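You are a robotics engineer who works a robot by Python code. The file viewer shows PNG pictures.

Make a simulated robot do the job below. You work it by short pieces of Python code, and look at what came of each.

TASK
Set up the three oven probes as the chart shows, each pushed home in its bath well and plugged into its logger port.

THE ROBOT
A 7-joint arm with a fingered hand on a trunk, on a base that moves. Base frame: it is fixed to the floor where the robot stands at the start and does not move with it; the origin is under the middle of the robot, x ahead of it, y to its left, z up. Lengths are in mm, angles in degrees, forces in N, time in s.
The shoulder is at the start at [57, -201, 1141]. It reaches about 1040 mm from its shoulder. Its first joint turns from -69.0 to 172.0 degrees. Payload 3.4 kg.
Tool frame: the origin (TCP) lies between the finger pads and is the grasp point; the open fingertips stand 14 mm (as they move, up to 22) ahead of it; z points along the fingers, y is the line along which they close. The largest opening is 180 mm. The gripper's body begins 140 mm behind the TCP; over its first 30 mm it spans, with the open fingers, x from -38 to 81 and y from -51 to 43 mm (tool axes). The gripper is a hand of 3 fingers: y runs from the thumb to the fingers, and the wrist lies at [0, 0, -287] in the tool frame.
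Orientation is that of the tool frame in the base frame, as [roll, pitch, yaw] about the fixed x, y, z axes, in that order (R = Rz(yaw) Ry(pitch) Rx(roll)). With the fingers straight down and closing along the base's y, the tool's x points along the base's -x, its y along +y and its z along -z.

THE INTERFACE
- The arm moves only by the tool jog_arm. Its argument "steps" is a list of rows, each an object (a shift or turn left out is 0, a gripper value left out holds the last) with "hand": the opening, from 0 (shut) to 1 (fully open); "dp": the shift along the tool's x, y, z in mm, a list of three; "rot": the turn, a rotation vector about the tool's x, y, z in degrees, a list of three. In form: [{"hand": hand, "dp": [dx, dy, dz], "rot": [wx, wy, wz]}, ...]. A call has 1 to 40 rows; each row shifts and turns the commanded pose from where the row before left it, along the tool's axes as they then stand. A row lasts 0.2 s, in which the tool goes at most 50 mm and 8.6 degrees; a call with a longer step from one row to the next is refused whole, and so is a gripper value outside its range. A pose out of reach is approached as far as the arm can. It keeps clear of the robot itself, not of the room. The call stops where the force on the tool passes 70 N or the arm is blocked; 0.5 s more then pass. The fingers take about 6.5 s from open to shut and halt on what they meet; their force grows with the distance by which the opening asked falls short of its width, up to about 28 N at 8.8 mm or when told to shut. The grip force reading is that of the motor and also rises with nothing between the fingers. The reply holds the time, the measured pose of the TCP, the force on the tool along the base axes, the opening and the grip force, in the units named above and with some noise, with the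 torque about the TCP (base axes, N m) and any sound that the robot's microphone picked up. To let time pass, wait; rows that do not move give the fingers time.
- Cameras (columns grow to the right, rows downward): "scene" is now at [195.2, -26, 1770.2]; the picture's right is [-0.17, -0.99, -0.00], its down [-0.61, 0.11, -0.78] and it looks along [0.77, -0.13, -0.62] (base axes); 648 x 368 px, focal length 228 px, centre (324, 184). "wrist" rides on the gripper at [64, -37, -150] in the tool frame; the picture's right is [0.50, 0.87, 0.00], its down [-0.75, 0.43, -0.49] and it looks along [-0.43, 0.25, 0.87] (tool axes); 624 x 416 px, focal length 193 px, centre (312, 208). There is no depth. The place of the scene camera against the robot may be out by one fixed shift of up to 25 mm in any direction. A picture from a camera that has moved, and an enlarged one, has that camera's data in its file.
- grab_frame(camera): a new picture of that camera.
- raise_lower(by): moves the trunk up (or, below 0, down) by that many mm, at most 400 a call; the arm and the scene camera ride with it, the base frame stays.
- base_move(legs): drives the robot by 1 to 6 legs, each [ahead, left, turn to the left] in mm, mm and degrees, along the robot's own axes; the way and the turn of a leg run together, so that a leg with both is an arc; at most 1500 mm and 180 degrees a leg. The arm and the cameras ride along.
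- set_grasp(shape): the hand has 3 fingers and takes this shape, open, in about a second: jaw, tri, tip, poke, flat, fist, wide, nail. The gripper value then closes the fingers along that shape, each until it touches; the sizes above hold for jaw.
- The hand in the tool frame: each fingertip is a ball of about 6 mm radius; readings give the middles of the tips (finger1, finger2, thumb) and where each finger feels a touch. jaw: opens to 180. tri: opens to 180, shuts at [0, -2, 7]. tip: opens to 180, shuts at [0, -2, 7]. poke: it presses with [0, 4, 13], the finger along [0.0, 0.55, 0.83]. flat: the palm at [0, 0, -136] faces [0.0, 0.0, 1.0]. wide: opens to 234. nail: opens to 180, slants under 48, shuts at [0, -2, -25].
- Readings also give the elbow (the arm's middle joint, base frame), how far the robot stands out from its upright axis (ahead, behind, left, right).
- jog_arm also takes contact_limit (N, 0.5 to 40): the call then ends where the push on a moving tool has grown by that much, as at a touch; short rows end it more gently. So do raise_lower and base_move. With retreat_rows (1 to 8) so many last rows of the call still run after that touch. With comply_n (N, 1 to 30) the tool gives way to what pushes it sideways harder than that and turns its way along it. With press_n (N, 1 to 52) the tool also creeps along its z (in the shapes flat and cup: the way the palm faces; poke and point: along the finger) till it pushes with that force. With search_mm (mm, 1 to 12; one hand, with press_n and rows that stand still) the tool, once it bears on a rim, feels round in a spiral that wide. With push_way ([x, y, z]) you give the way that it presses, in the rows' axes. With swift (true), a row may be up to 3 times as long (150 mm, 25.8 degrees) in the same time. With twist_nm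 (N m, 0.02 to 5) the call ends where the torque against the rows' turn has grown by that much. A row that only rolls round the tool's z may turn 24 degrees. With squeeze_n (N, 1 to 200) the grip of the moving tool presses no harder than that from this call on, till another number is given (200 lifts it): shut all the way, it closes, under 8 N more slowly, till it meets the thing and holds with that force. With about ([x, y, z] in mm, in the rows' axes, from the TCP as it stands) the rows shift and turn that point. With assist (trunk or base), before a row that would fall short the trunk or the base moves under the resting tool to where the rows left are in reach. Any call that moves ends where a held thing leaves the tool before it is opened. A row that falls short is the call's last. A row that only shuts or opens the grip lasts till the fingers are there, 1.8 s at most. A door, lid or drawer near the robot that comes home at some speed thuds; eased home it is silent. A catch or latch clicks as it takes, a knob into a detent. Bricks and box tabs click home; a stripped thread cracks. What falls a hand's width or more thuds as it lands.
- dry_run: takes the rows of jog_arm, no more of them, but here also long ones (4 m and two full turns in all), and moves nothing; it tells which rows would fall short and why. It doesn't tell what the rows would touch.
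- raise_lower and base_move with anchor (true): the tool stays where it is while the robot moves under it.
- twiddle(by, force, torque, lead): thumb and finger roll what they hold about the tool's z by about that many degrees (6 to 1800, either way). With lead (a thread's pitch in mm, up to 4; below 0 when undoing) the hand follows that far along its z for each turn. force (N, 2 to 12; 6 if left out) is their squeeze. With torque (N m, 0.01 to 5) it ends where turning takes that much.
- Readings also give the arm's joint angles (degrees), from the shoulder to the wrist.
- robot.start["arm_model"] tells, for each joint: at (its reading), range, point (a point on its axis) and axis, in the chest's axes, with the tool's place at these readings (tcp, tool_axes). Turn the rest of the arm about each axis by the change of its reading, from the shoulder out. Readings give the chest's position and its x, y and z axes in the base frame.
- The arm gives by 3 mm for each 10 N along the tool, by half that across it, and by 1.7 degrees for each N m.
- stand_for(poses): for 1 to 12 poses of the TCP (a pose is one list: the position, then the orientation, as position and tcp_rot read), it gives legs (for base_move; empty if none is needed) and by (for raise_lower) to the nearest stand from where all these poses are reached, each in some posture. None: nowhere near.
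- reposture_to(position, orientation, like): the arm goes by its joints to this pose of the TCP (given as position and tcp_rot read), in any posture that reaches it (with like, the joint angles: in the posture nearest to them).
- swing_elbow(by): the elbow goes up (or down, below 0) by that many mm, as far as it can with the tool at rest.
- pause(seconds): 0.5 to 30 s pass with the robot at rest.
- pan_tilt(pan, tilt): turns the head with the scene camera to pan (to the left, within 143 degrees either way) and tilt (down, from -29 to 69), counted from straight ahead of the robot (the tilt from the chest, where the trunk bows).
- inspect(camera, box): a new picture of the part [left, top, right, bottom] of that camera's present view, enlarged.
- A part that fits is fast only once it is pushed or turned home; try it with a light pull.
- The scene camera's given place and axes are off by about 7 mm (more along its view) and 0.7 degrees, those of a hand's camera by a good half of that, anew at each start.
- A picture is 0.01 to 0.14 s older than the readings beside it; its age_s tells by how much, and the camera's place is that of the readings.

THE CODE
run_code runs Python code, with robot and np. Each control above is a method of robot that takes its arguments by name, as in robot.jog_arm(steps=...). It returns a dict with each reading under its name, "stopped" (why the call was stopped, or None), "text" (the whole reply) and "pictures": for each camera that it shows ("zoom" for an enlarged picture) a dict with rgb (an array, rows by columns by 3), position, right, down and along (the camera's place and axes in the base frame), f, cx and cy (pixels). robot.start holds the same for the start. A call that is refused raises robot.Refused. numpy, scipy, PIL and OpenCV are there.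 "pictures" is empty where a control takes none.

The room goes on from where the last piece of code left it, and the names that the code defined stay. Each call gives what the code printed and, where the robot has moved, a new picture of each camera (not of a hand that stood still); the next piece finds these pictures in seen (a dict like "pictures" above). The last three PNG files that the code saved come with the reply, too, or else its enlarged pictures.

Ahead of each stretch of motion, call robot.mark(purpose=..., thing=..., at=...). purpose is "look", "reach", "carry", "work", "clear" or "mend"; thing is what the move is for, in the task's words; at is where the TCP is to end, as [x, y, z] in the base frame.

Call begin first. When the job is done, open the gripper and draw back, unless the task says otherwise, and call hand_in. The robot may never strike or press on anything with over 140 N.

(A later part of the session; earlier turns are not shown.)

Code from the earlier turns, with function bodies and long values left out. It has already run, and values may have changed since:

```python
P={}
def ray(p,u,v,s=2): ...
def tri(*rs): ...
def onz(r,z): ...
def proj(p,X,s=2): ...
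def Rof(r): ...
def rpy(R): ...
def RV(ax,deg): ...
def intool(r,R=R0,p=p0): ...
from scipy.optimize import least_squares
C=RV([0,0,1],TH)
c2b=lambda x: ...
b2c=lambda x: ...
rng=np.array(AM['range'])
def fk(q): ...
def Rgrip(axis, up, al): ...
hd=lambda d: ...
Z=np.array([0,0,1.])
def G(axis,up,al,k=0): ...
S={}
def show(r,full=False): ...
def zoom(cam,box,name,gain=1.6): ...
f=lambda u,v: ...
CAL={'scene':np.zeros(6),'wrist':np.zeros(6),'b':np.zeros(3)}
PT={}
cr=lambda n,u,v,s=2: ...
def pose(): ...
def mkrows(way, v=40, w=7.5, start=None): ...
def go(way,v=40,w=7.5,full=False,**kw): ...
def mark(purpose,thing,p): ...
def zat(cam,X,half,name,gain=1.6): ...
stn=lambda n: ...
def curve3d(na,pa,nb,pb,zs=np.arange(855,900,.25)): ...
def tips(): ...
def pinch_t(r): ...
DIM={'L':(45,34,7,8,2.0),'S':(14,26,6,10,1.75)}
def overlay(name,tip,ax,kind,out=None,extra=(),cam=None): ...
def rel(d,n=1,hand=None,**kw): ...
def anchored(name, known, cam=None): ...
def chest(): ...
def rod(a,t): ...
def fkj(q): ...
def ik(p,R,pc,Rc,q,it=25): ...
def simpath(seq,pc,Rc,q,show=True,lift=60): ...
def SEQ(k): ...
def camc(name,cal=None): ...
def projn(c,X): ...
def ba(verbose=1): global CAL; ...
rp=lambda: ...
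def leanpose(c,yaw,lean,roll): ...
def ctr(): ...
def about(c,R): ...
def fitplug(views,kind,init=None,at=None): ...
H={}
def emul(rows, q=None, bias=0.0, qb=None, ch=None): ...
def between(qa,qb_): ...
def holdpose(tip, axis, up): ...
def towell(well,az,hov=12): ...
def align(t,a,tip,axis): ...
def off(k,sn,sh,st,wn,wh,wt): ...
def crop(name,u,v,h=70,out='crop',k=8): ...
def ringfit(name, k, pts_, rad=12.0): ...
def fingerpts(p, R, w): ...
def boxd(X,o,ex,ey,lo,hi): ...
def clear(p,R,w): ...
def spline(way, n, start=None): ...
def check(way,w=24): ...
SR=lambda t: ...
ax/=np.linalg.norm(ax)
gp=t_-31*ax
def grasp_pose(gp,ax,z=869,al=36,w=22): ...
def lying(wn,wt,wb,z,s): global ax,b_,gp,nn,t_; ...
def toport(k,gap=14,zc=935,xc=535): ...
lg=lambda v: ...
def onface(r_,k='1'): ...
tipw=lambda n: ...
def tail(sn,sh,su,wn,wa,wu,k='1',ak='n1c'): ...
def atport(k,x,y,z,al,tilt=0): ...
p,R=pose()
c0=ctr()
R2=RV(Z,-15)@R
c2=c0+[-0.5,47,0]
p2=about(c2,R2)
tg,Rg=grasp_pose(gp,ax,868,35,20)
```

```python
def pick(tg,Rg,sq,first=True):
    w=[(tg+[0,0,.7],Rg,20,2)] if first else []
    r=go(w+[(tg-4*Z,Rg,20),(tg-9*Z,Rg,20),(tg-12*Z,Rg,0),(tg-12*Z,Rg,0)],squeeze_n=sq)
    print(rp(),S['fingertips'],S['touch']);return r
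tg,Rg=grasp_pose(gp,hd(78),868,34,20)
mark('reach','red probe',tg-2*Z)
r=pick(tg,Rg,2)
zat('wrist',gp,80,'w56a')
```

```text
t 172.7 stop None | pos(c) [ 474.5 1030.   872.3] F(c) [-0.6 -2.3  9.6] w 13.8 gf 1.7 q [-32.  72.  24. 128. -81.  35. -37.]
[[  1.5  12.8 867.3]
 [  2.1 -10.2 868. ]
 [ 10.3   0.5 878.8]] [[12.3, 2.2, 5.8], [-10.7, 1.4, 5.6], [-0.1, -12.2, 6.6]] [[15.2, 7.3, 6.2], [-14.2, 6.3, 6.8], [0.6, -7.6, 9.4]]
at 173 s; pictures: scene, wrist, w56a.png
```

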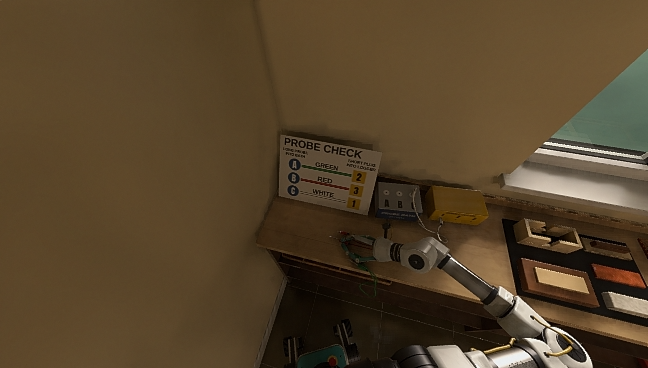

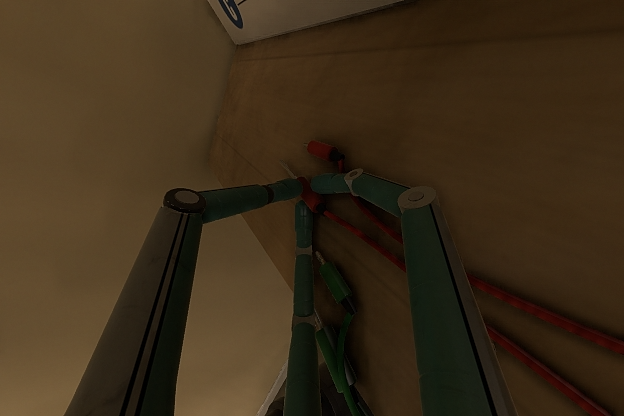

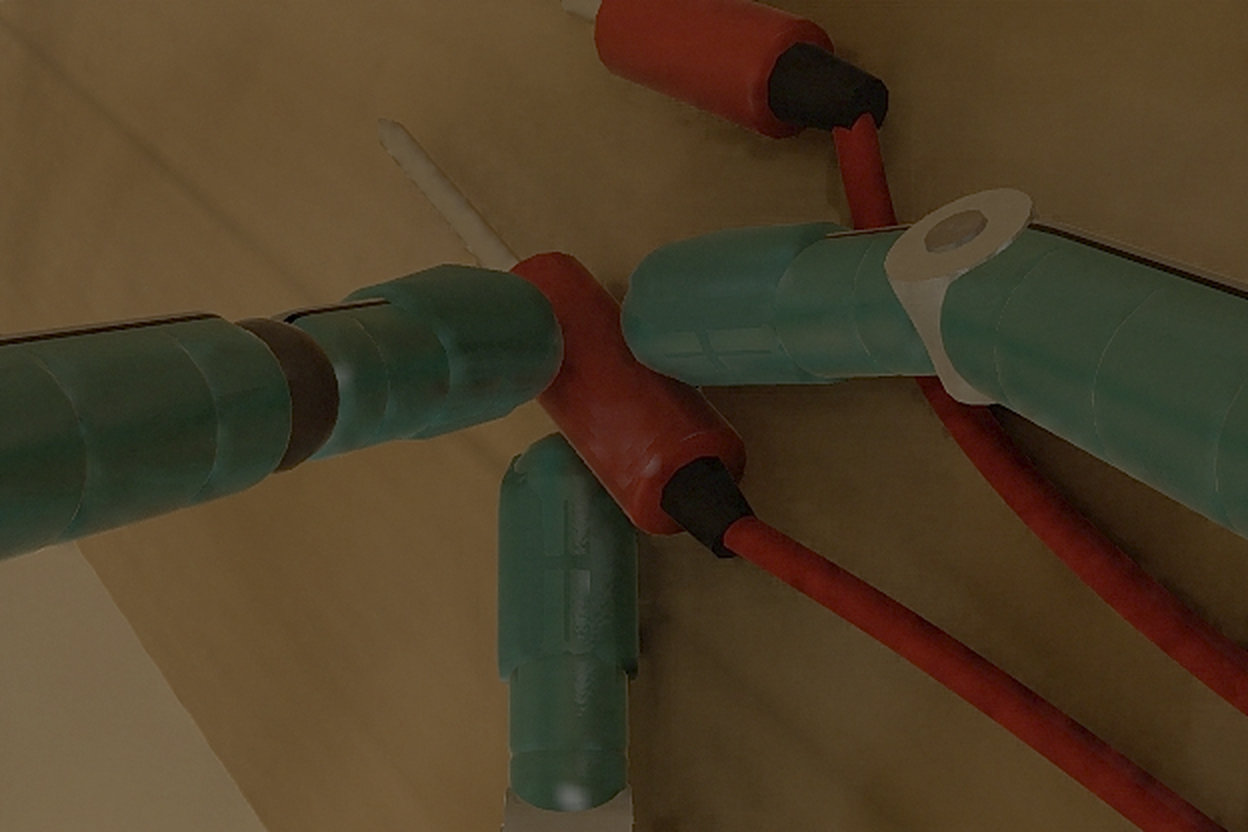

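```python
mark('carry','red probe',pose()[0]+30*Z)
r=rel([0,-4,40],5)
print(S['fingertips'],S['touch'])
zat('wrist',ctr(),70,'w57a');zat('scene',ctr(),36,'s57a')
```

```text
t 174.2 stop None | pos(c) [ 474.9 1026.5  908.6] F(c) [ 0.  -0.8  0.5] w 10.3 gf 2.3 q [-32.  72.  31. 130. -80.  40. -33.]
[[11.6, 4.7, 7.7], [-11.9, 4.0, 8.3], [0.6, -9.8, 6.7]] [[8.4, 5.7, 6.6], [-5.8, 4.2, 8.1], None]
at 174 s; pictures: scene, wrist, w57a.png, s57a.png
```

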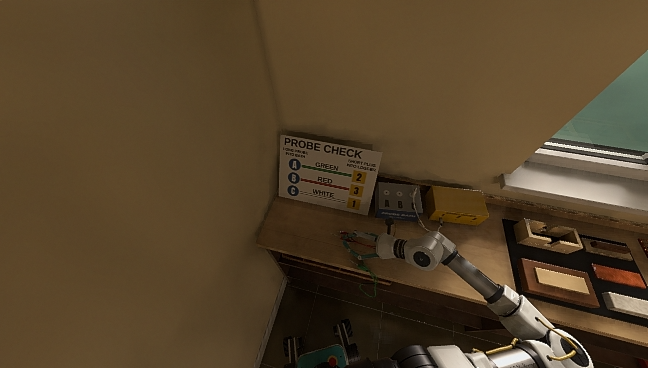

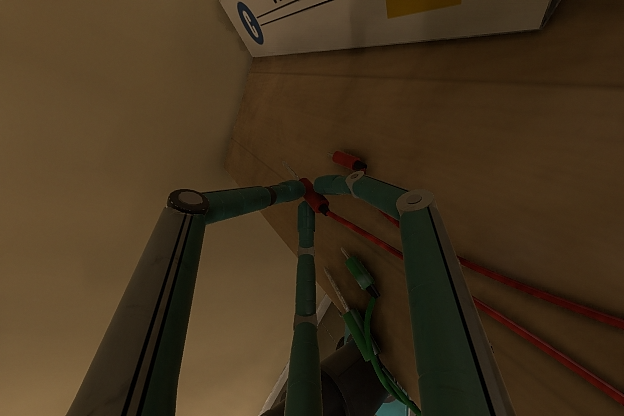

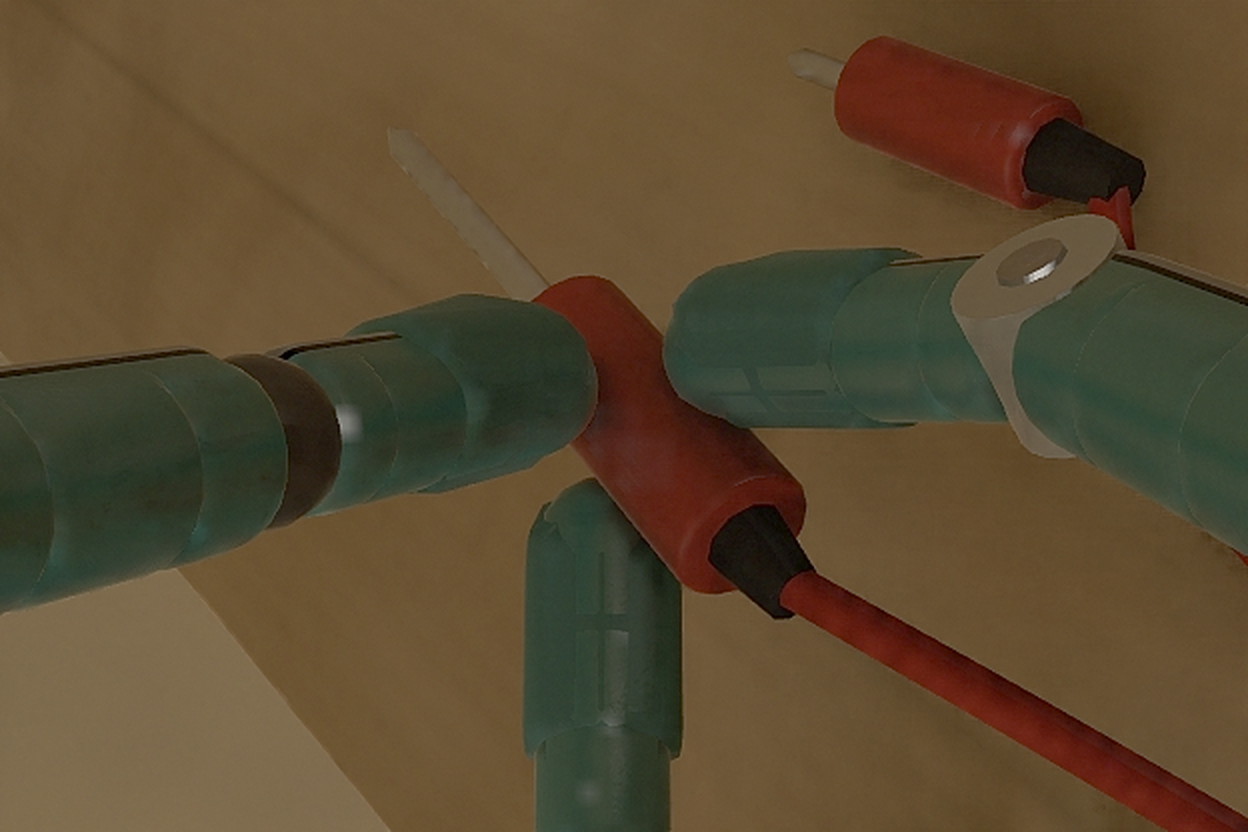

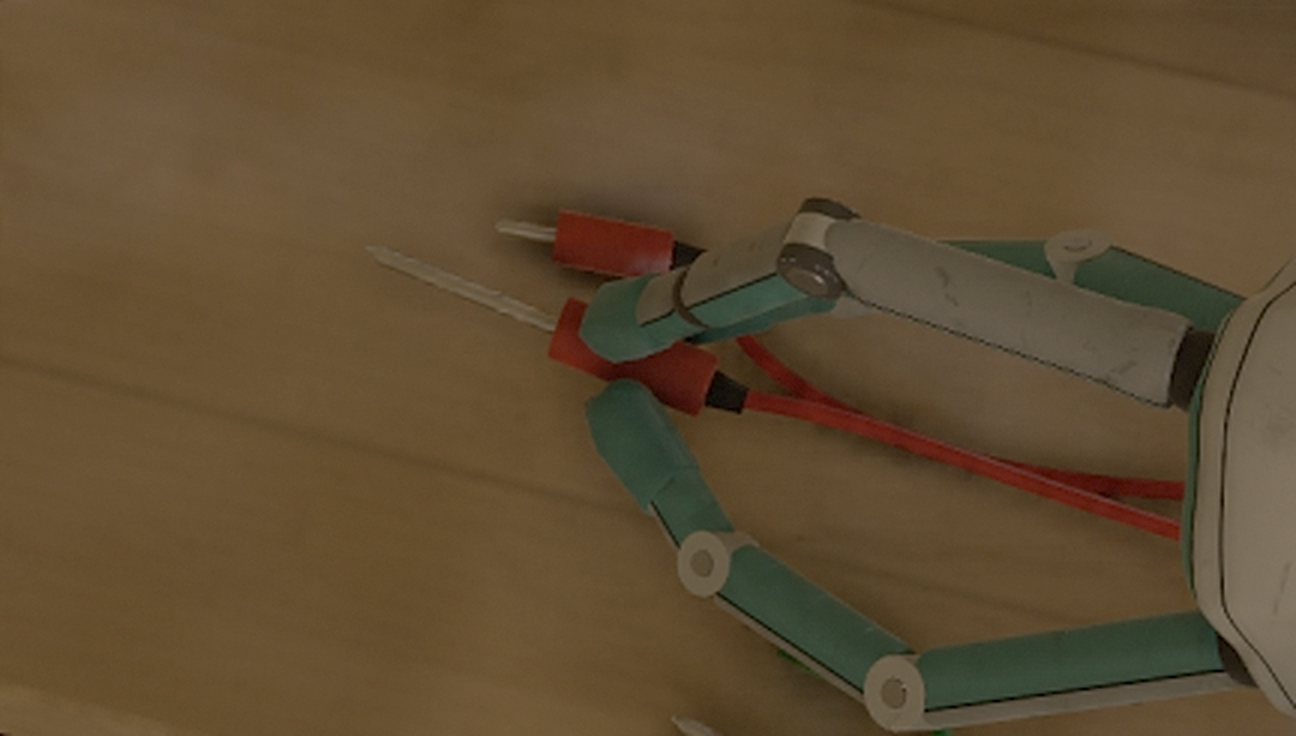

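```python
t_,a_=fitplug([(camc('s57a'),{0:(366,248),'b':(744,401)}),(camc('w57a'),{0:(391,128),'b':(797,591)})],'L')
# white lead's arch
g=P['w47a_full'];cwf=camc(g,CAL)
cs=anchored('s52c',{'A':(296,196),'B':(482,213)})
sp=np.array([(712,155),(728,132),(715,165),(695,225),(687,280),(695,360),(715,450),(750,530),(790,605),(842,682)],float)
sp=np.concatenate([np.linspace(sp[i],sp[i+1],12) for i in range(len(sp)-1)])
WL=[]
for u in [(140,248),(115,252),(103,265),(110,283),(125,292),(200,300),(250,296),(275,290)]:
    best=min((tri(ray(cwf,2*u[0],2*u[1]),ray(cs,*s_)) for s_ in sp),key=lambda z:z[1][0]);WL.append(best[0]);print(best)
```

```text
tip [ 486.6 1094.4  899.7] axis [0.167, 0.986, -0.009] | tool: tip [ -2.7 -31.1  62.1] alpha 33.5 side -2.4 s 66.1 at [-0.   5.3  7. ] res 6.3
(array([702.9, 802.8, 987.1]), [0.0, 0.0])
(array([ 700.8,  805. , 1003.2]), [0.0, 0.0])
(array([ 691.1,  809.3, 1009.1]), [0.0, 0.0])
(array([ 674.7,  811.4, 1003.8]), [0.2, 0.2])
(array([664.4, 811.1, 994.6]), [0.1, 0.1])
(array([633.6, 789.5, 950.4]), [0.1, 0.1])
(array([615.1, 764.4, 922.2]), [0.0, 0.0])
(array([608.6, 750.5, 907.6]), [0.0, 0.0])
at 174 s; pictures: none, as the robot has not moved
```

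```python
WLp=np.array([PT['C']]+WL);WLp=np.concatenate([np.linspace(WLp[i],WLp[i+1],8) for i in range(len(WLp)-1)])
def cl_lead(p,R,w,L=None):
    L=WLp if L is None else L
    F=fingerpts(p,R,w).reshape(-1,3);return round(np.linalg.norm(F[:,None]-L[None],axis=2).min()-10,1)
for az in(-95,-115,-130,-145,-160,-175):
    pe,Re=holdpose(PT['B']-23*Z,-Z,hd(az));way=towell('B',az,14)
    print(az,cl_lead(pe,Re,22),min(cl_lead(w[0],w[1],14) for w in way));check(way,14)
```

```text
-95 -4.2 7.9
24 rows {'chart': 78.1, 'bath': 62.2, 'logger': 107.9, 'top': 57.3} (array([-33., 103.,  42.,  73., -50.,  83., 113.]), 216, array([ 370.,  545., 1203.]), np.float64(0.0)) every row is in reach
-115 4.0 9.1
24 rows {'chart': 77.6, 'bath': 62.2, 'logger': 112.6, 'top': 57.3} (array([-31.,  94.,  50.,  85., -65.,  77., 140.]), 217, array([ 342.,  517., 1167.]), np.float64(0.0)) every row is in reach
-130 -7.4 13.6
24 rows {'chart': 77.2, 'bath': 62.2, 'logger': 119.9, 'top': 57.3} (array([-30.,  90.,  53.,  93., -76.,  75., 162.]), 217, array([ 330.,  508., 1150.]), np.float64(0.0)) every row is in reach
-145 3.8 19.3
36 rows {'chart': 76.9, 'bath': 62.2, 'logger': 129.0, 'top': 57.3} (array([-66.,  89.,  96.,  95., -80.,  74., 172.]), 212, array([ 322.,  502., 1149.]), np.float64(51.6)) every row is in reach
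-160 12.7 26.4
36 rows {'chart': 76.6, 'bath': 62.2, 'logger': 137.7, 'top': 57.3} (array([-66.,  87.,  89.,  93., -79.,  71., 172.]), 212, array([ 310.,  496., 1141.]), np.float64(49.8)) would fall short: row 34, 35, 36 (row 34: joint 6, 7 at its end (1 is at the shoulder); short by 1.0 mm and 7.0 degrees; another posture of the arm reaches the last pose; with assist the robot looks for a place from which the rows are in reach)
-175 6.8 29.1
36 rows {'chart': 76.5, 'bath': 62.2, 'logger': 141.0, 'top': 57.3} (array([-66.,  84.,  86.,  91., -76.,  66., 172.]), 212, array([ 296.,  488., 1135.]), np.float64(80.7)) would fall short: row 31, 32, 33, 34, 35, 36 (row 31: joint 6, 7 at its end (1 is at the shoulder); short by 3.0 mm and 5.0 degrees; another posture of the arm reaches the last pose; with assist the robot looks for a place from which the rows are in reach)
at 174 s; pictures: scene, wrist
```

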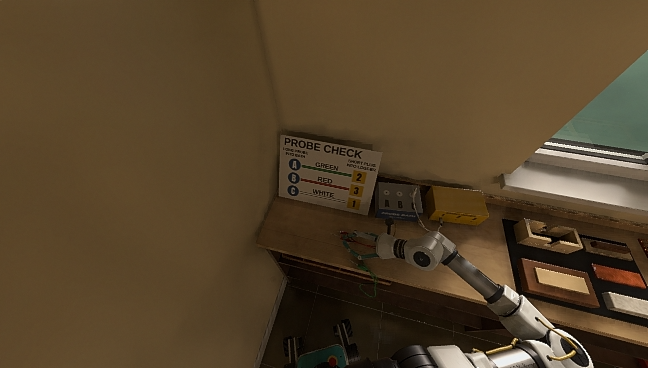

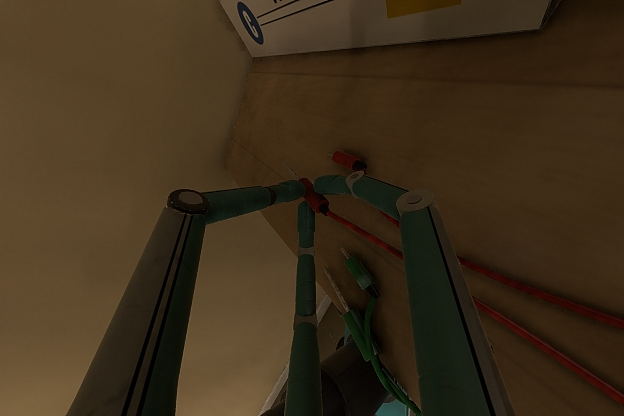

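```python
def towell(well,az,hov=12,kk=180):
    p,R=pose();pe,Re=holdpose(PT[well]+[0,1.5,hov],-Z,hd(az));h0=np.degrees(np.arctan2(R[1,2],R[0,2]));a0=np.degrees(np.arcsin(-R[2,2]));a1=np.degrees(np.arcsin(-Re[2,2]));way=[]
    for t in np.linspace(0,1,13)[1:-1]:
        s_=t*t*(3-2*t);x=p+(pe-p)*s_;x[2]=p[2]+(pe[2]-p[2])*(1-(1-t)**2.5)+18*np.sin(np.pi*t)
        way.append((x,G(hd(h0+(az+180-h0)*t),Z,a0+(a1-a0)*(1-(1-t)**2),kk*t),None))
    return way+[(pe,Re,None)]
for az in(-145,-152,-160,-175):
    way=towell('B',az,14,-180)
    print(az,[cl_lead(*holdpose(PT['B']+h*Z,-Z,hd(az)),18) for h in(0,-10,-23)],min(cl_lead(w[0],w[1],14) for w in way));check(way,14)
print(rng)
```

```text
-145 [np.float64(10.5), np.float64(6.2), np.float64(3.4)] 20.3
24 rows {'chart': 76.1, 'bath': 62.2, 'logger': 131.2, 'top': 57.3} (array([ -32.,   93.,   58.,  101.,  -87.,   75., -172.]), 216, array([ 336.,  513., 1163.]), np.float64(4.7)) would fall short: row 24 (row 24: joint 7 at its end (1 is at the shoulder); short by 3.0 mm and 3.0 degrees; another posture of the arm reaches the last pose; with assist the robot looks for a place from which the rows are in reach)
-152 [np.float64(15.5), np.float64(11.7), np.float64(10.2)] 23.8
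24 rows {'chart': 76.0, 'bath': 62.2, 'logger': 136.2, 'top': 57.3} (array([ -24.,   93.,   51.,  103.,  -89.,   75., -165.]), 216, array([ 337.,  513., 1168.]), np.float64(0.0)) every row is in reach
-160 [np.float64(20.8), np.float64(18.2), np.float64(12.5)] 27.7
24 rows {'chart': 75.8, 'bath': 62.2, 'logger': 141.5, 'top': 57.3} (array([ -24.,   95.,   51.,  105.,  -94.,   77., -153.]), 216, array([ 341.,  517., 1177.]), np.float64(0.0)) every row is in reach
-175 [np.float64(20.3), np.float64(14.5), np.float64(7.2)] 30.3
24 rows {'chart': 75.6, 'bath': 62.2, 'logger': 142.2, 'top': 57.3} (array([ -25.,  100.,   51.,  108., -100.,   80., -132.]), 217, array([ 354.,  532., 1206.]), np.float64(0.0)) every row is in reach
[[ -66.  170.]
 [ -23.  147.]
 [-147.  147.]
 [   2.  144.]
 [-164.  164.]
 [-115.  115.]
 [-172.  172.]]
at 174 s; pictures: scene, wrist
```

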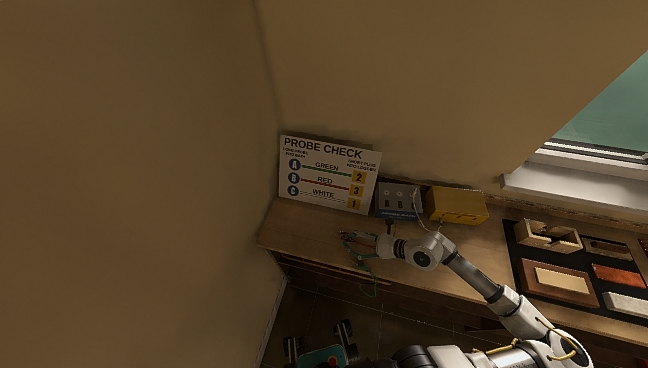

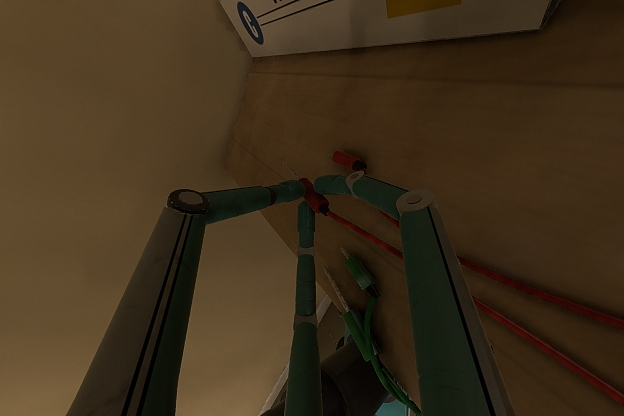

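```python
way=towell('B',-153,14,-180)
mark('carry','red probe to well B',way[-1][0])
r=go(way,w=8.5)
print(S['fingertips'],S['touch'],r.get('heard'))
zat('wrist',PT['B']+35*Z,70,'w58a');zat('scene',PT['B']+40*Z,26,'s58a');zat('scene',[540,860,865],100,'s58b')
```

```text
t 179.6 stop None | pos(c) [ 690.2  851.1 1028.1] F(c) [-0.3  1.2 -1.2] w 10.2 gf 2.4 q [ -20.   92.   46.  104.  -91.   75. -163.]
[[11.6, 4.7, 7.7], [-11.9, 4.0, 8.3], [0.6, -9.8, 6.7]] [[7.5, 4.9, 7.2], [-6.8, 4.2, 8.3], None] None
at 180 s; pictures: scene, wrist, w58a.png, s58a.png, s58b.png
```

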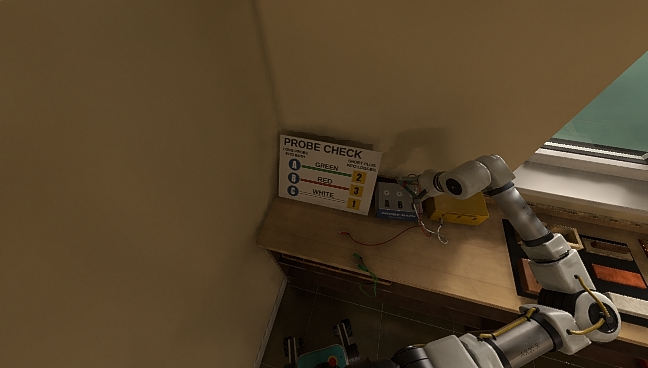

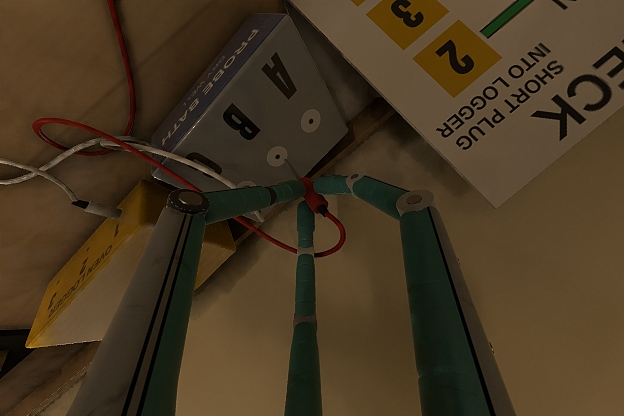

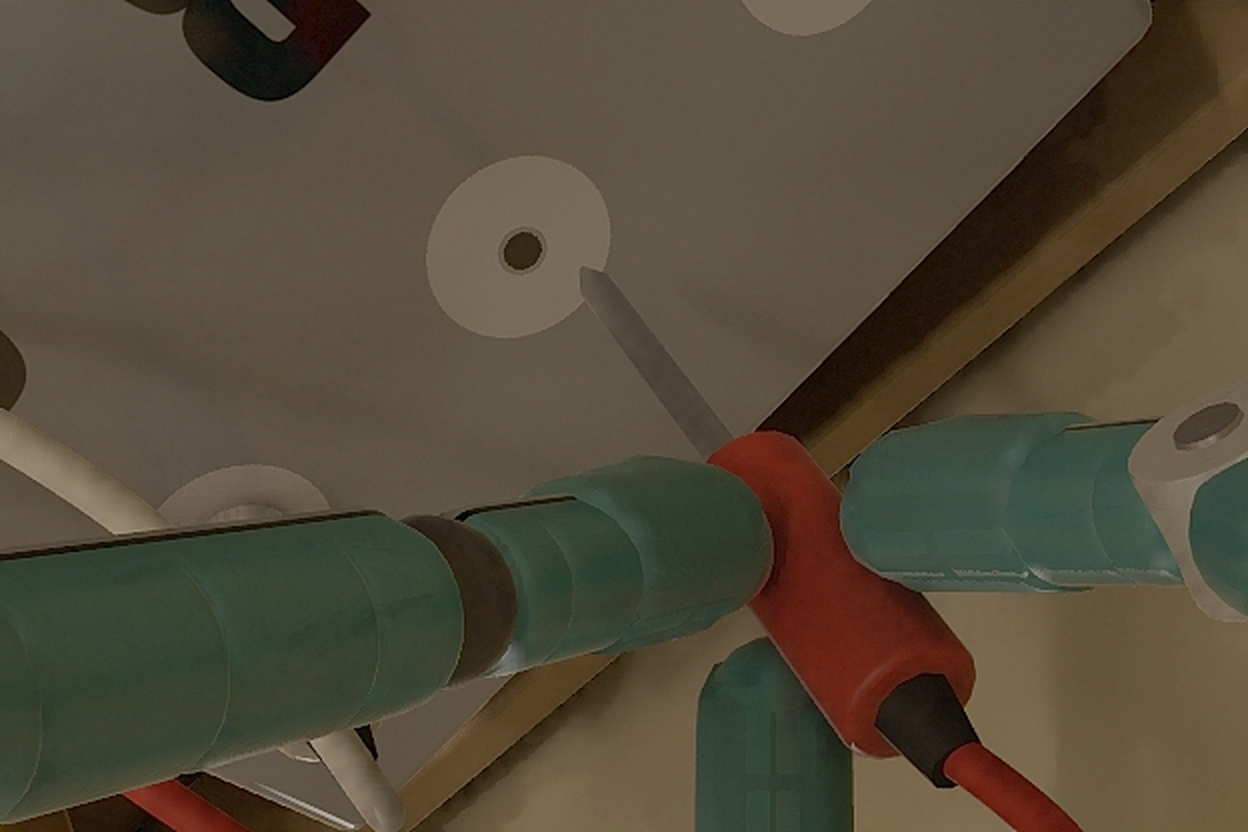

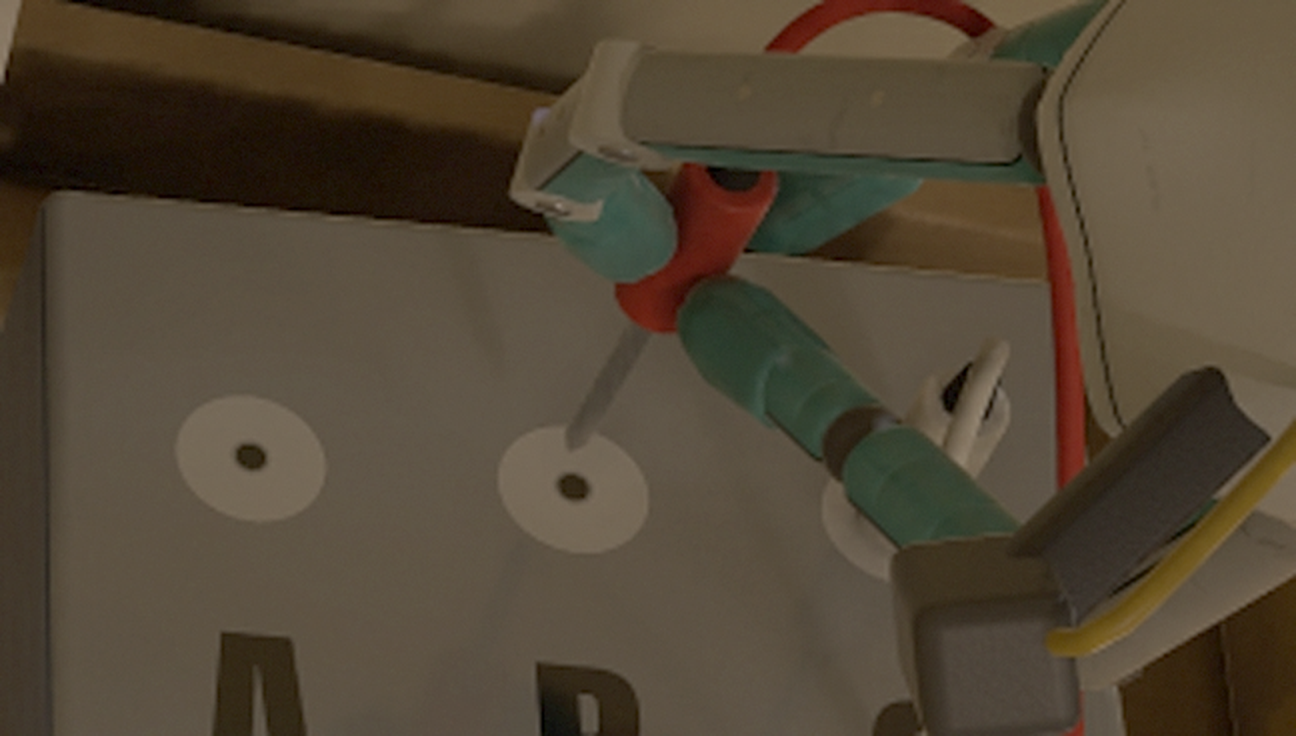

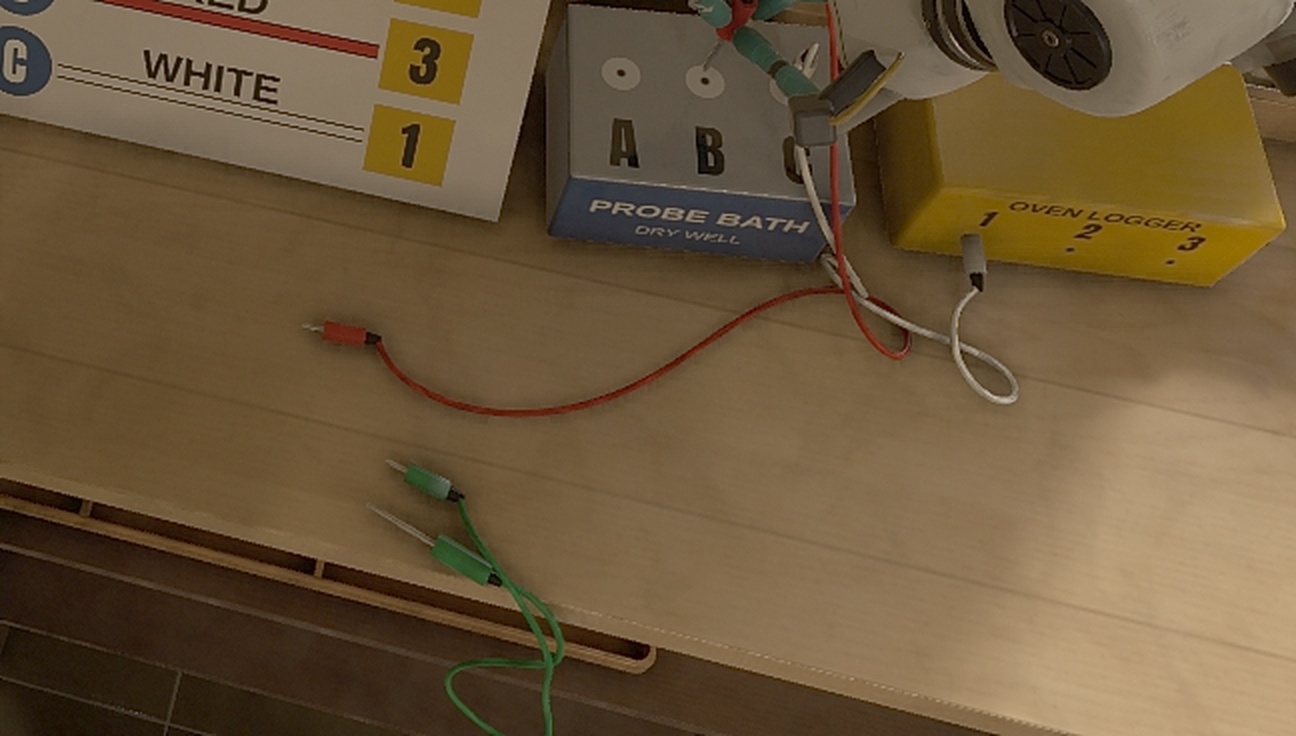

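```python
def fit2(views,kind,piv,s0,sg=.5):
    L=sum(np.array(DIM[kind])[[0,1,3]]);p,R=pose()
    def f(x):
        t,a=x[:3],x[3:]/np.linalg.norm(x[3:]);res=[np.linalg.norm(x[3:])-1]
        for c,o in views:
            for s_,uv in o.items():
                X=t-a*(L if s_=='b' else s_);w=(X-c['position'])@c['along'];res+=list((proj(c,X)-uv)/2/c['f']*w/(.3 if w<500 else .6))
        return res+list((R.T@(t-a*s0-p)-piv)/sg)
    s=least_squares(f,np.r_[p+R@H['t'],R@H['a']]);t,a=s.x[:3],s.x[3:]/np.linalg.norm(s.x[3:]);tt,at=R.T@(t-p),R.T@a
    print('tip',t,'axis',np.round(a,3).tolist(),'tool tip',tt,'alpha',np.degrees(np.arctan2(-at[1],at[2])).round(1),'side',np.degrees(np.arcsin(at[0])).round(1),'piv',tt-s0*at,'res',np.abs(s.fun).max().round(1))
    H['t'],H['a']=tt,at;return t,a
cw=camc('w58a')
print('well by wrist',onz(ray(cw,522,250),946.1))
PT['BL']=onz(ray(cw,522,250),946.1)
t_,a_=fit2([(cw,{0:(583,268),'b':(960,762)})],'L',[0,5.3,7],66)
cs=anchored('s58a',{'BL':(573,487)})
t_,a_=fit2([(cw,{0:(583,268),'b':(960,762)}),(cs,{0:(569,450),79:(733,181)})],'L',[0,5.3,7],66)
print(t_-PT['BL'])
off('B','s58a',(573,487),(569,450),'w58a',(522,250),(583,268))
```

```text
well by wrist [699.5 857.7 946.1]
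tip [697.3 861.5 959.6] axis [-0.004, 0.057, -0.998] tool tip [  3.  -28.6  63.4] alpha 32.2 side 0.7 piv [2.2 6.6 7.6] res 4.4
tip [697.3 861.5 959.6] axis [-0.001, 0.057, -0.998] tool tip [  3.  -28.6  63.4] alpha 32.0 side 0.6 piv [2.4 6.4 7.5] res 4.7
[-2.1  3.8 13.5]
offset [-3.1  4.2 14.7] [0.0, 0.0]
at 180 s; pictures: none, as the robot has not moved
```

```python
def toolcam(name):
    c=camc(name);z=P[name];p=b2c(z['tcp']);R=C.T@z['R']
    return dict(c,position=R.T@(c['position']-p),right=R.T@c['right'],down=R.T@c['down'],along=R.T@c['along'])
for n,tip,bo,f1,th in(('w57a',(391,128),(797,591),(664,352),(597,382)),('w58a',(583,268),(960,762),(841,517),(773,543))):
    c=toolcam(n);print(n,c['position'],np.round(c['along'],4).tolist(),P[n]['cx'],P[n]['cy'],P[n]['f'])
    print([np.round(np.array(u)-np.array(f1)) for u in(tip,bo,th)])
    for u in(tip,bo,f1):
        o,d=ray(c,*u);print('   ',o+d*(7-o[2])/d[2])
print(pose()[0],b2c(P['w58a']['tcp']))
```

```text
w57a [  60.6  -32.2 -141.3] [-0.4207, 0.2452, 0.8734] 326.7 272.9 861.4
[array([-273, -224]), array([133, 239]), array([-67,  30])]
    [ 13.9 -31.    7. ]
    [-8.2 24.5  7. ]
    [7.5 0.  7. ]
w58a [  64.2  -30.6 -138.8] [-0.4237, 0.2444, 0.8722] 414.5 353.5 861.4
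[array([-258, -249]), array([119, 245]), array([-68,  26])]
    [ 20.2 -29.1   7. ]
    [-5.6 24.6  7. ]
    [11.3  1.3  7. ]
[ 690.2  851.1 1028.1] [ 690.2  851.1 1028.1]
at 180 s; pictures: none, as the robot has not moved
```

```python
pe,Re=align(t_,a_,PT['BL']+[0.3,0,3],-Z)
mark('carry','red probe to well B',pe)
r=go([(pe,Re,None,3),(pe,Re,None,1)])
zat('wrist',PT['B']+25*Z,50,'w59a');zat('scene',PT['B']+10*Z,14,'s59a')
```

```text
t 180.6 stop None | pos(c) [ 694.5  853.3 1019.9] F(c) [ 0.9 -0.2  0.1] w 10.3 gf 2.2 q [ -20.   94.   45.  104.  -92.   75. -163.]
at 181 s; pictures: scene, wrist, w59a.png, s59a.png
```

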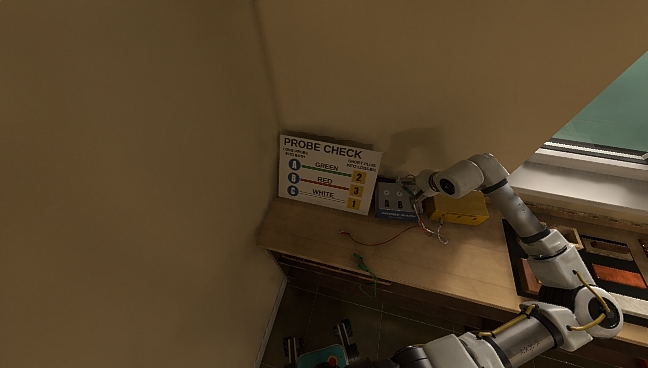

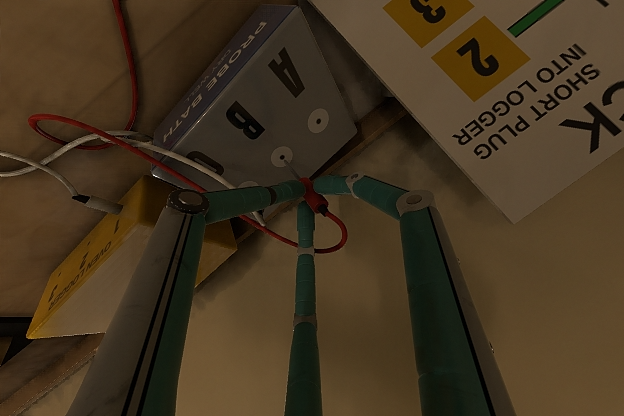

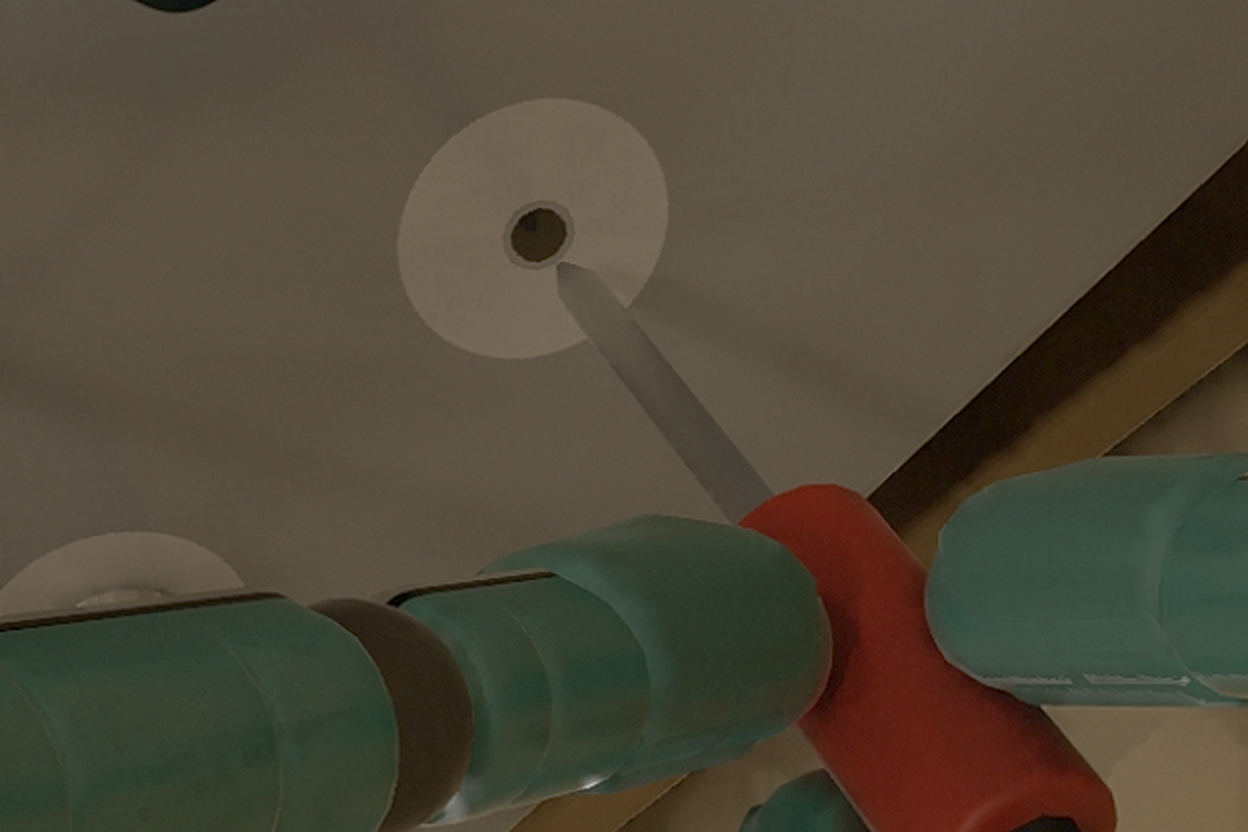

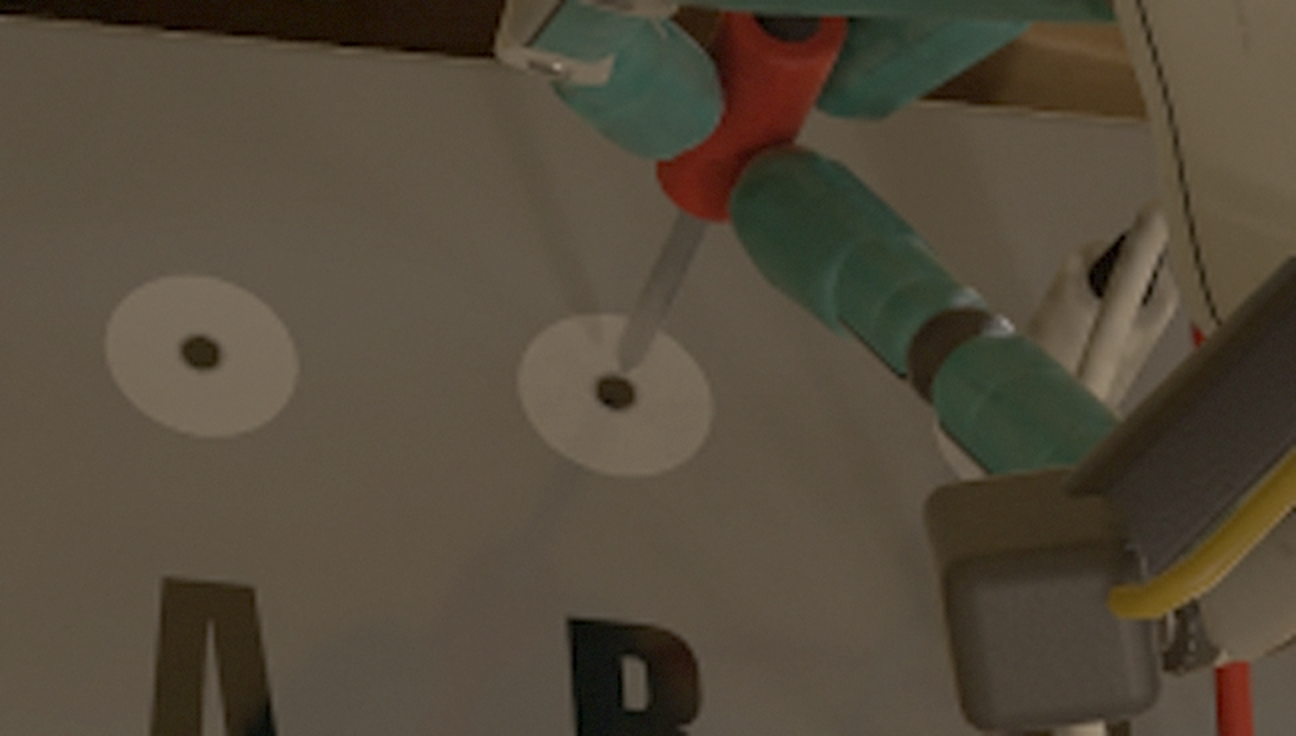

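```python
off('B','s59a',(615,392),(624,371),'w59a',(539,235),(562,266))
cw=anchored('w59a',{'B':(539,235)});cs=anchored('s59a',{'B':(615,392)})
for h in(2,3,4,5,6): print(h,onz(ray(cw,562,266),946.1+h)-PT['B'],onz(ray(cs,624,371),946.1+h)-PT['B'])
p,R=pose();print(p+R@H['t']-PT['BL'])
```

```text
offset [0.4 0.  4.6] [0.1, 0.1]
2 [ 2.5 -0.   2. ] [ 2.1 -0.5  2. ]
3 [ 1.7 -0.   3. ] [ 1.4 -0.3  3. ]
4 [1. 0. 4.] [ 0.7 -0.1  4. ]
5 [0.3 0.1 5. ] [0.  0.1 5. ]
6 [-0.5  0.1  6. ] [-0.7  0.4  6. ]
[2.3 2.2 4.8]
at 181 s; pictures: none, as the robot has not moved
```

```python
p,R=pose()
mark('work','red probe into well B',p-27*Z)
r=go([(p+[-0.5,0,-4],R,None,1),(p+[-0.5,0,-27],R,None,6)],contact_limit=2.5)
print(S['fingertips'],S['touch'],r.get('heard'),pose()[0]-p)
zat('wrist',PT['B']+25*Z,50,'w60a');zat('scene',PT['B']+20*Z,14,'s60a')
```

```text
t 182.9 stop stopped in row 7: the force on the tool changed by as much as was asked; the commanded pose now lies on the row's line, as far along as the tool got | pos(c) [693.3 851.8 994.6] F(c) [ 0.8 -1.4 -1.9] w 10.2 gf 1.6 q [ -21.   93.   43.  105.  -94.   73. -162.]
[[11.8, 4.9, 7.6], [-11.9, 4.0, 8.3], [0.6, -9.8, 6.7]] [[8.9, 5.6, 7.3], [-6.5, 3.8, 8.2], [0.5, -5.5, 9.9]] None [ -1.2  -1.5 -25.3]
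at 183 s; pictures: scene, wrist, w60a.png, s60a.png
```

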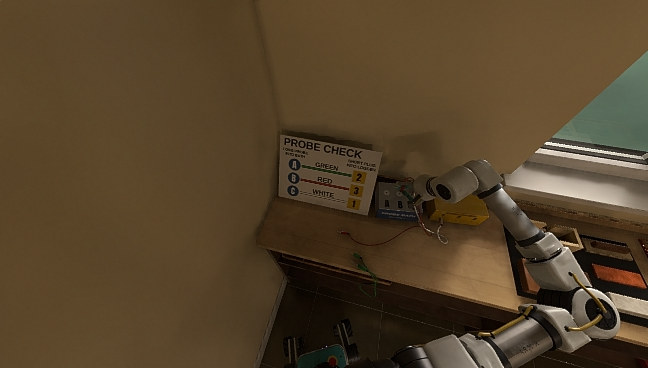

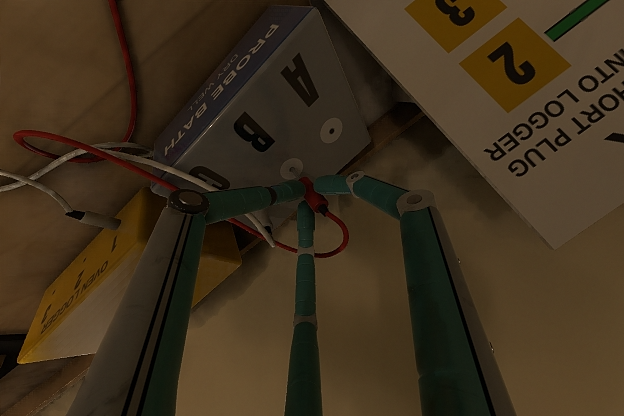

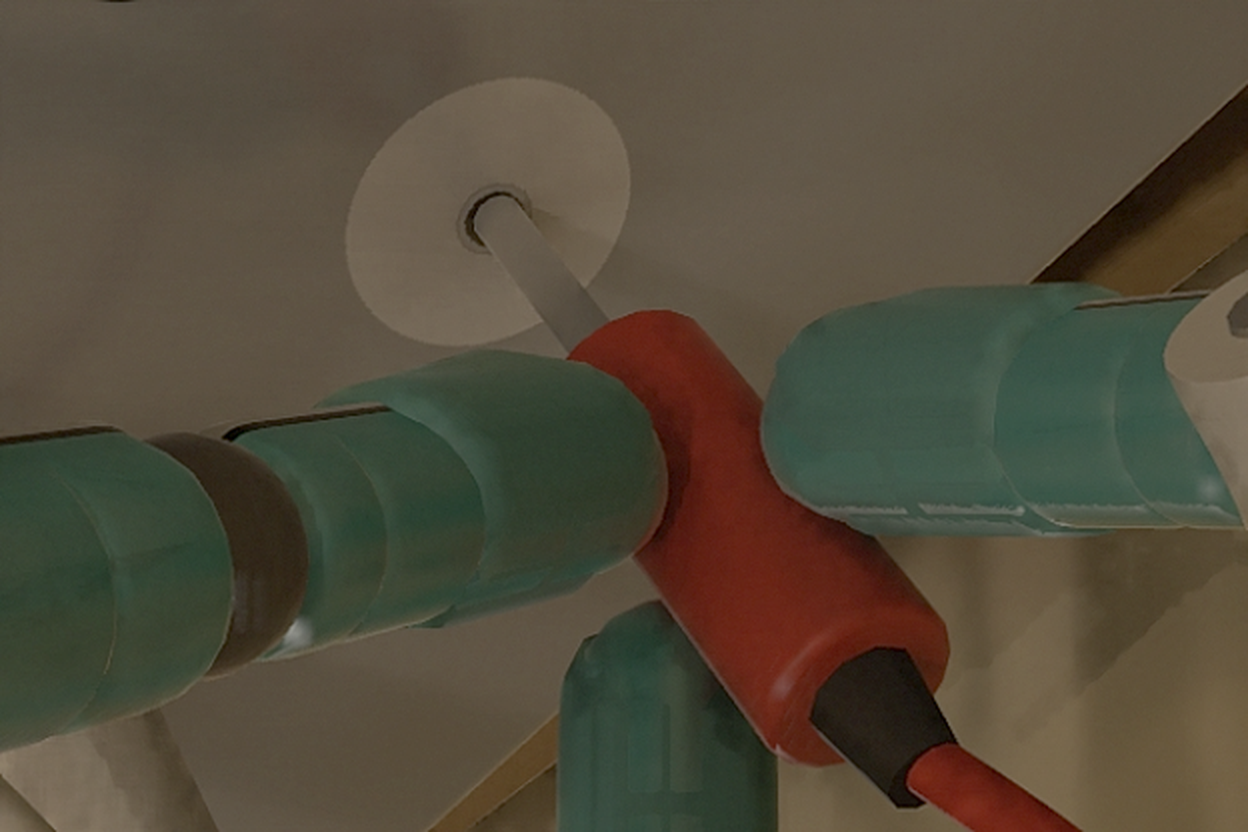

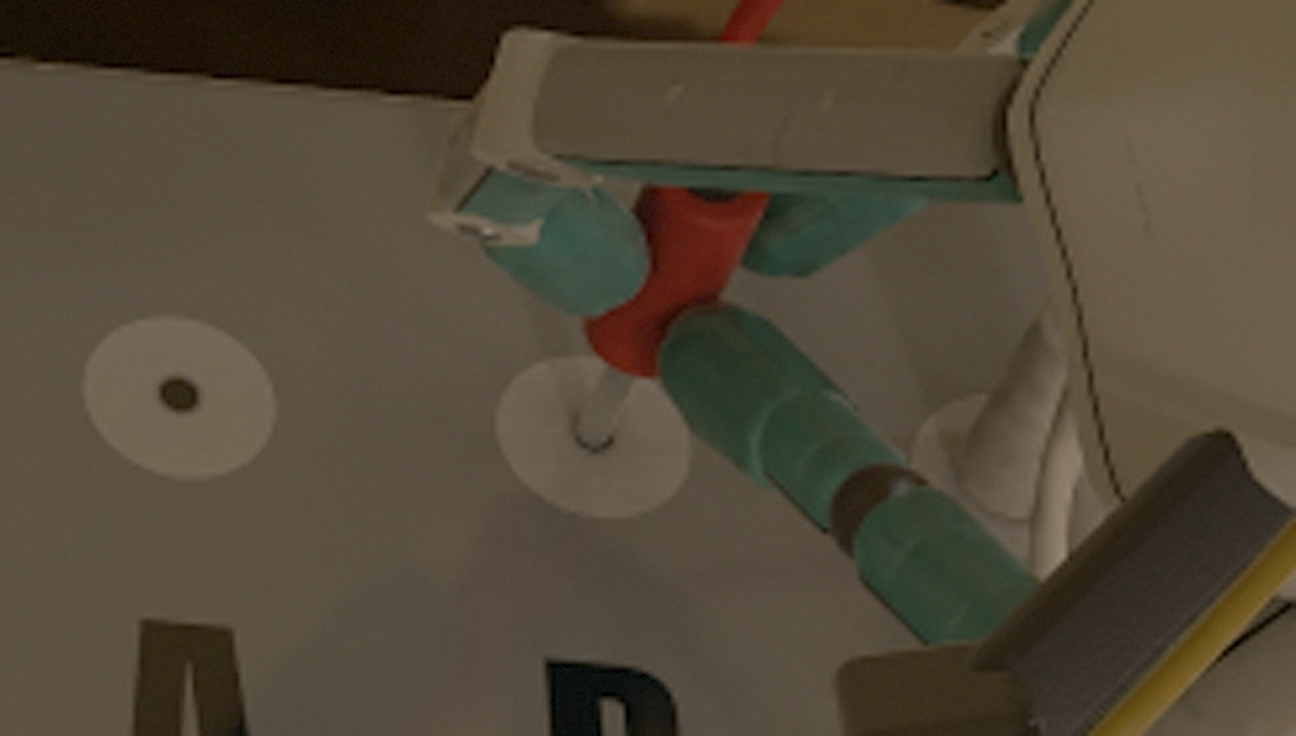

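```python
p,R=pose();A0=p+R@[0.2,5.0,7];print(A0,tips())
Ru=G(-Z,hd(-160),4,0);cu=A0+[0,0,5];pu=about(cu,Ru)
Rm=G(-Z,hd(-156),18,0)
way=[(p,R,23,1),(about((ctr()+cu)/2,Rm),Rm,23,2),(pu,Ru,23,2)]
print(check(way),cl_lead(pu,Ru,22),cl_lead(pu-24*Z,Ru,22),check(way+[(pu-28*Z,Ru,None)]))
```

```text
[700.2 855.7 991.3] [[694.9 866.  990.7]
 [705.8 845.  989.7]
 [688.8 850.  983.7]]
5 rows {'chart': 54.8, 'bath': 25.1, 'logger': 118.3, 'top': 111.1} (array([ -34.,  119.,   41.,   78.,  -70.,   87., -164.]), 308, array([ 411.,  617., 1278.]), np.float64(0.0)) every row is in reach
6 rows {'chart': 50.6, 'bath': 13.1, 'logger': 113.7, 'top': 99.1} (array([ -36.,  118.,   40.,   79.,  -71.,   84., -164.]), 308, array([ 413.,  614., 1268.]), np.float64(0.0)) every row is in reach
True 24.7 21.2 True
at 183 s; pictures: scene, wrist
```

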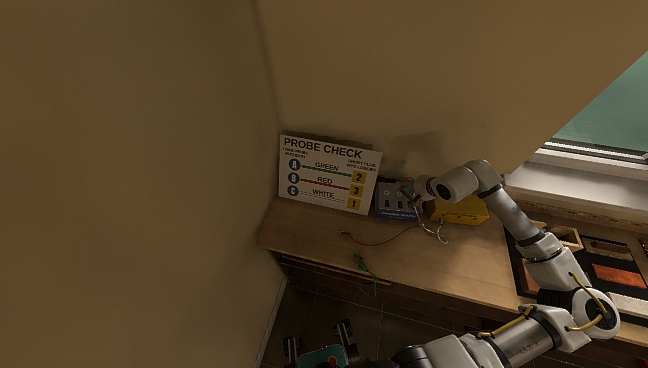

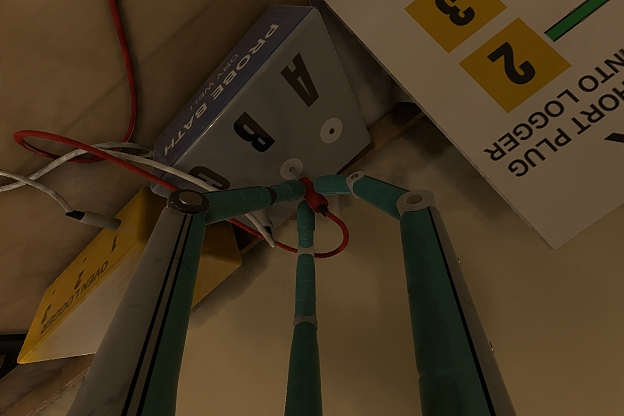

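```python
Ru=G(-Z,hd(-160),9,0);cu=A0+[0.3,0,6];pu=about(cu,Ru);Rm=G(-Z,hd(-156),20,0)
way=[(p,R,23,1),(about((ctr()+cu)/2,Rm),Rm,23,2),(pu,Ru,23,2)]
mark('reach','red probe (firm hold to push it home)',pu)
r=go(way)
zat('wrist',PT['B']+40*Z,55,'w61a');zat('scene',PT['B']+30*Z,18,'s61a')
```

```text
t 184.9 stop None | pos(c) [ 699.9  855.5 1004.7] F(c) [ 0.5 -0.6  0.3] w 22.0 gf 0.0 q [ -30.  116.   40.   83.  -73.   83. -162.]
at 185 s; pictures: scene, wrist, w61a.png, s61a.png
```

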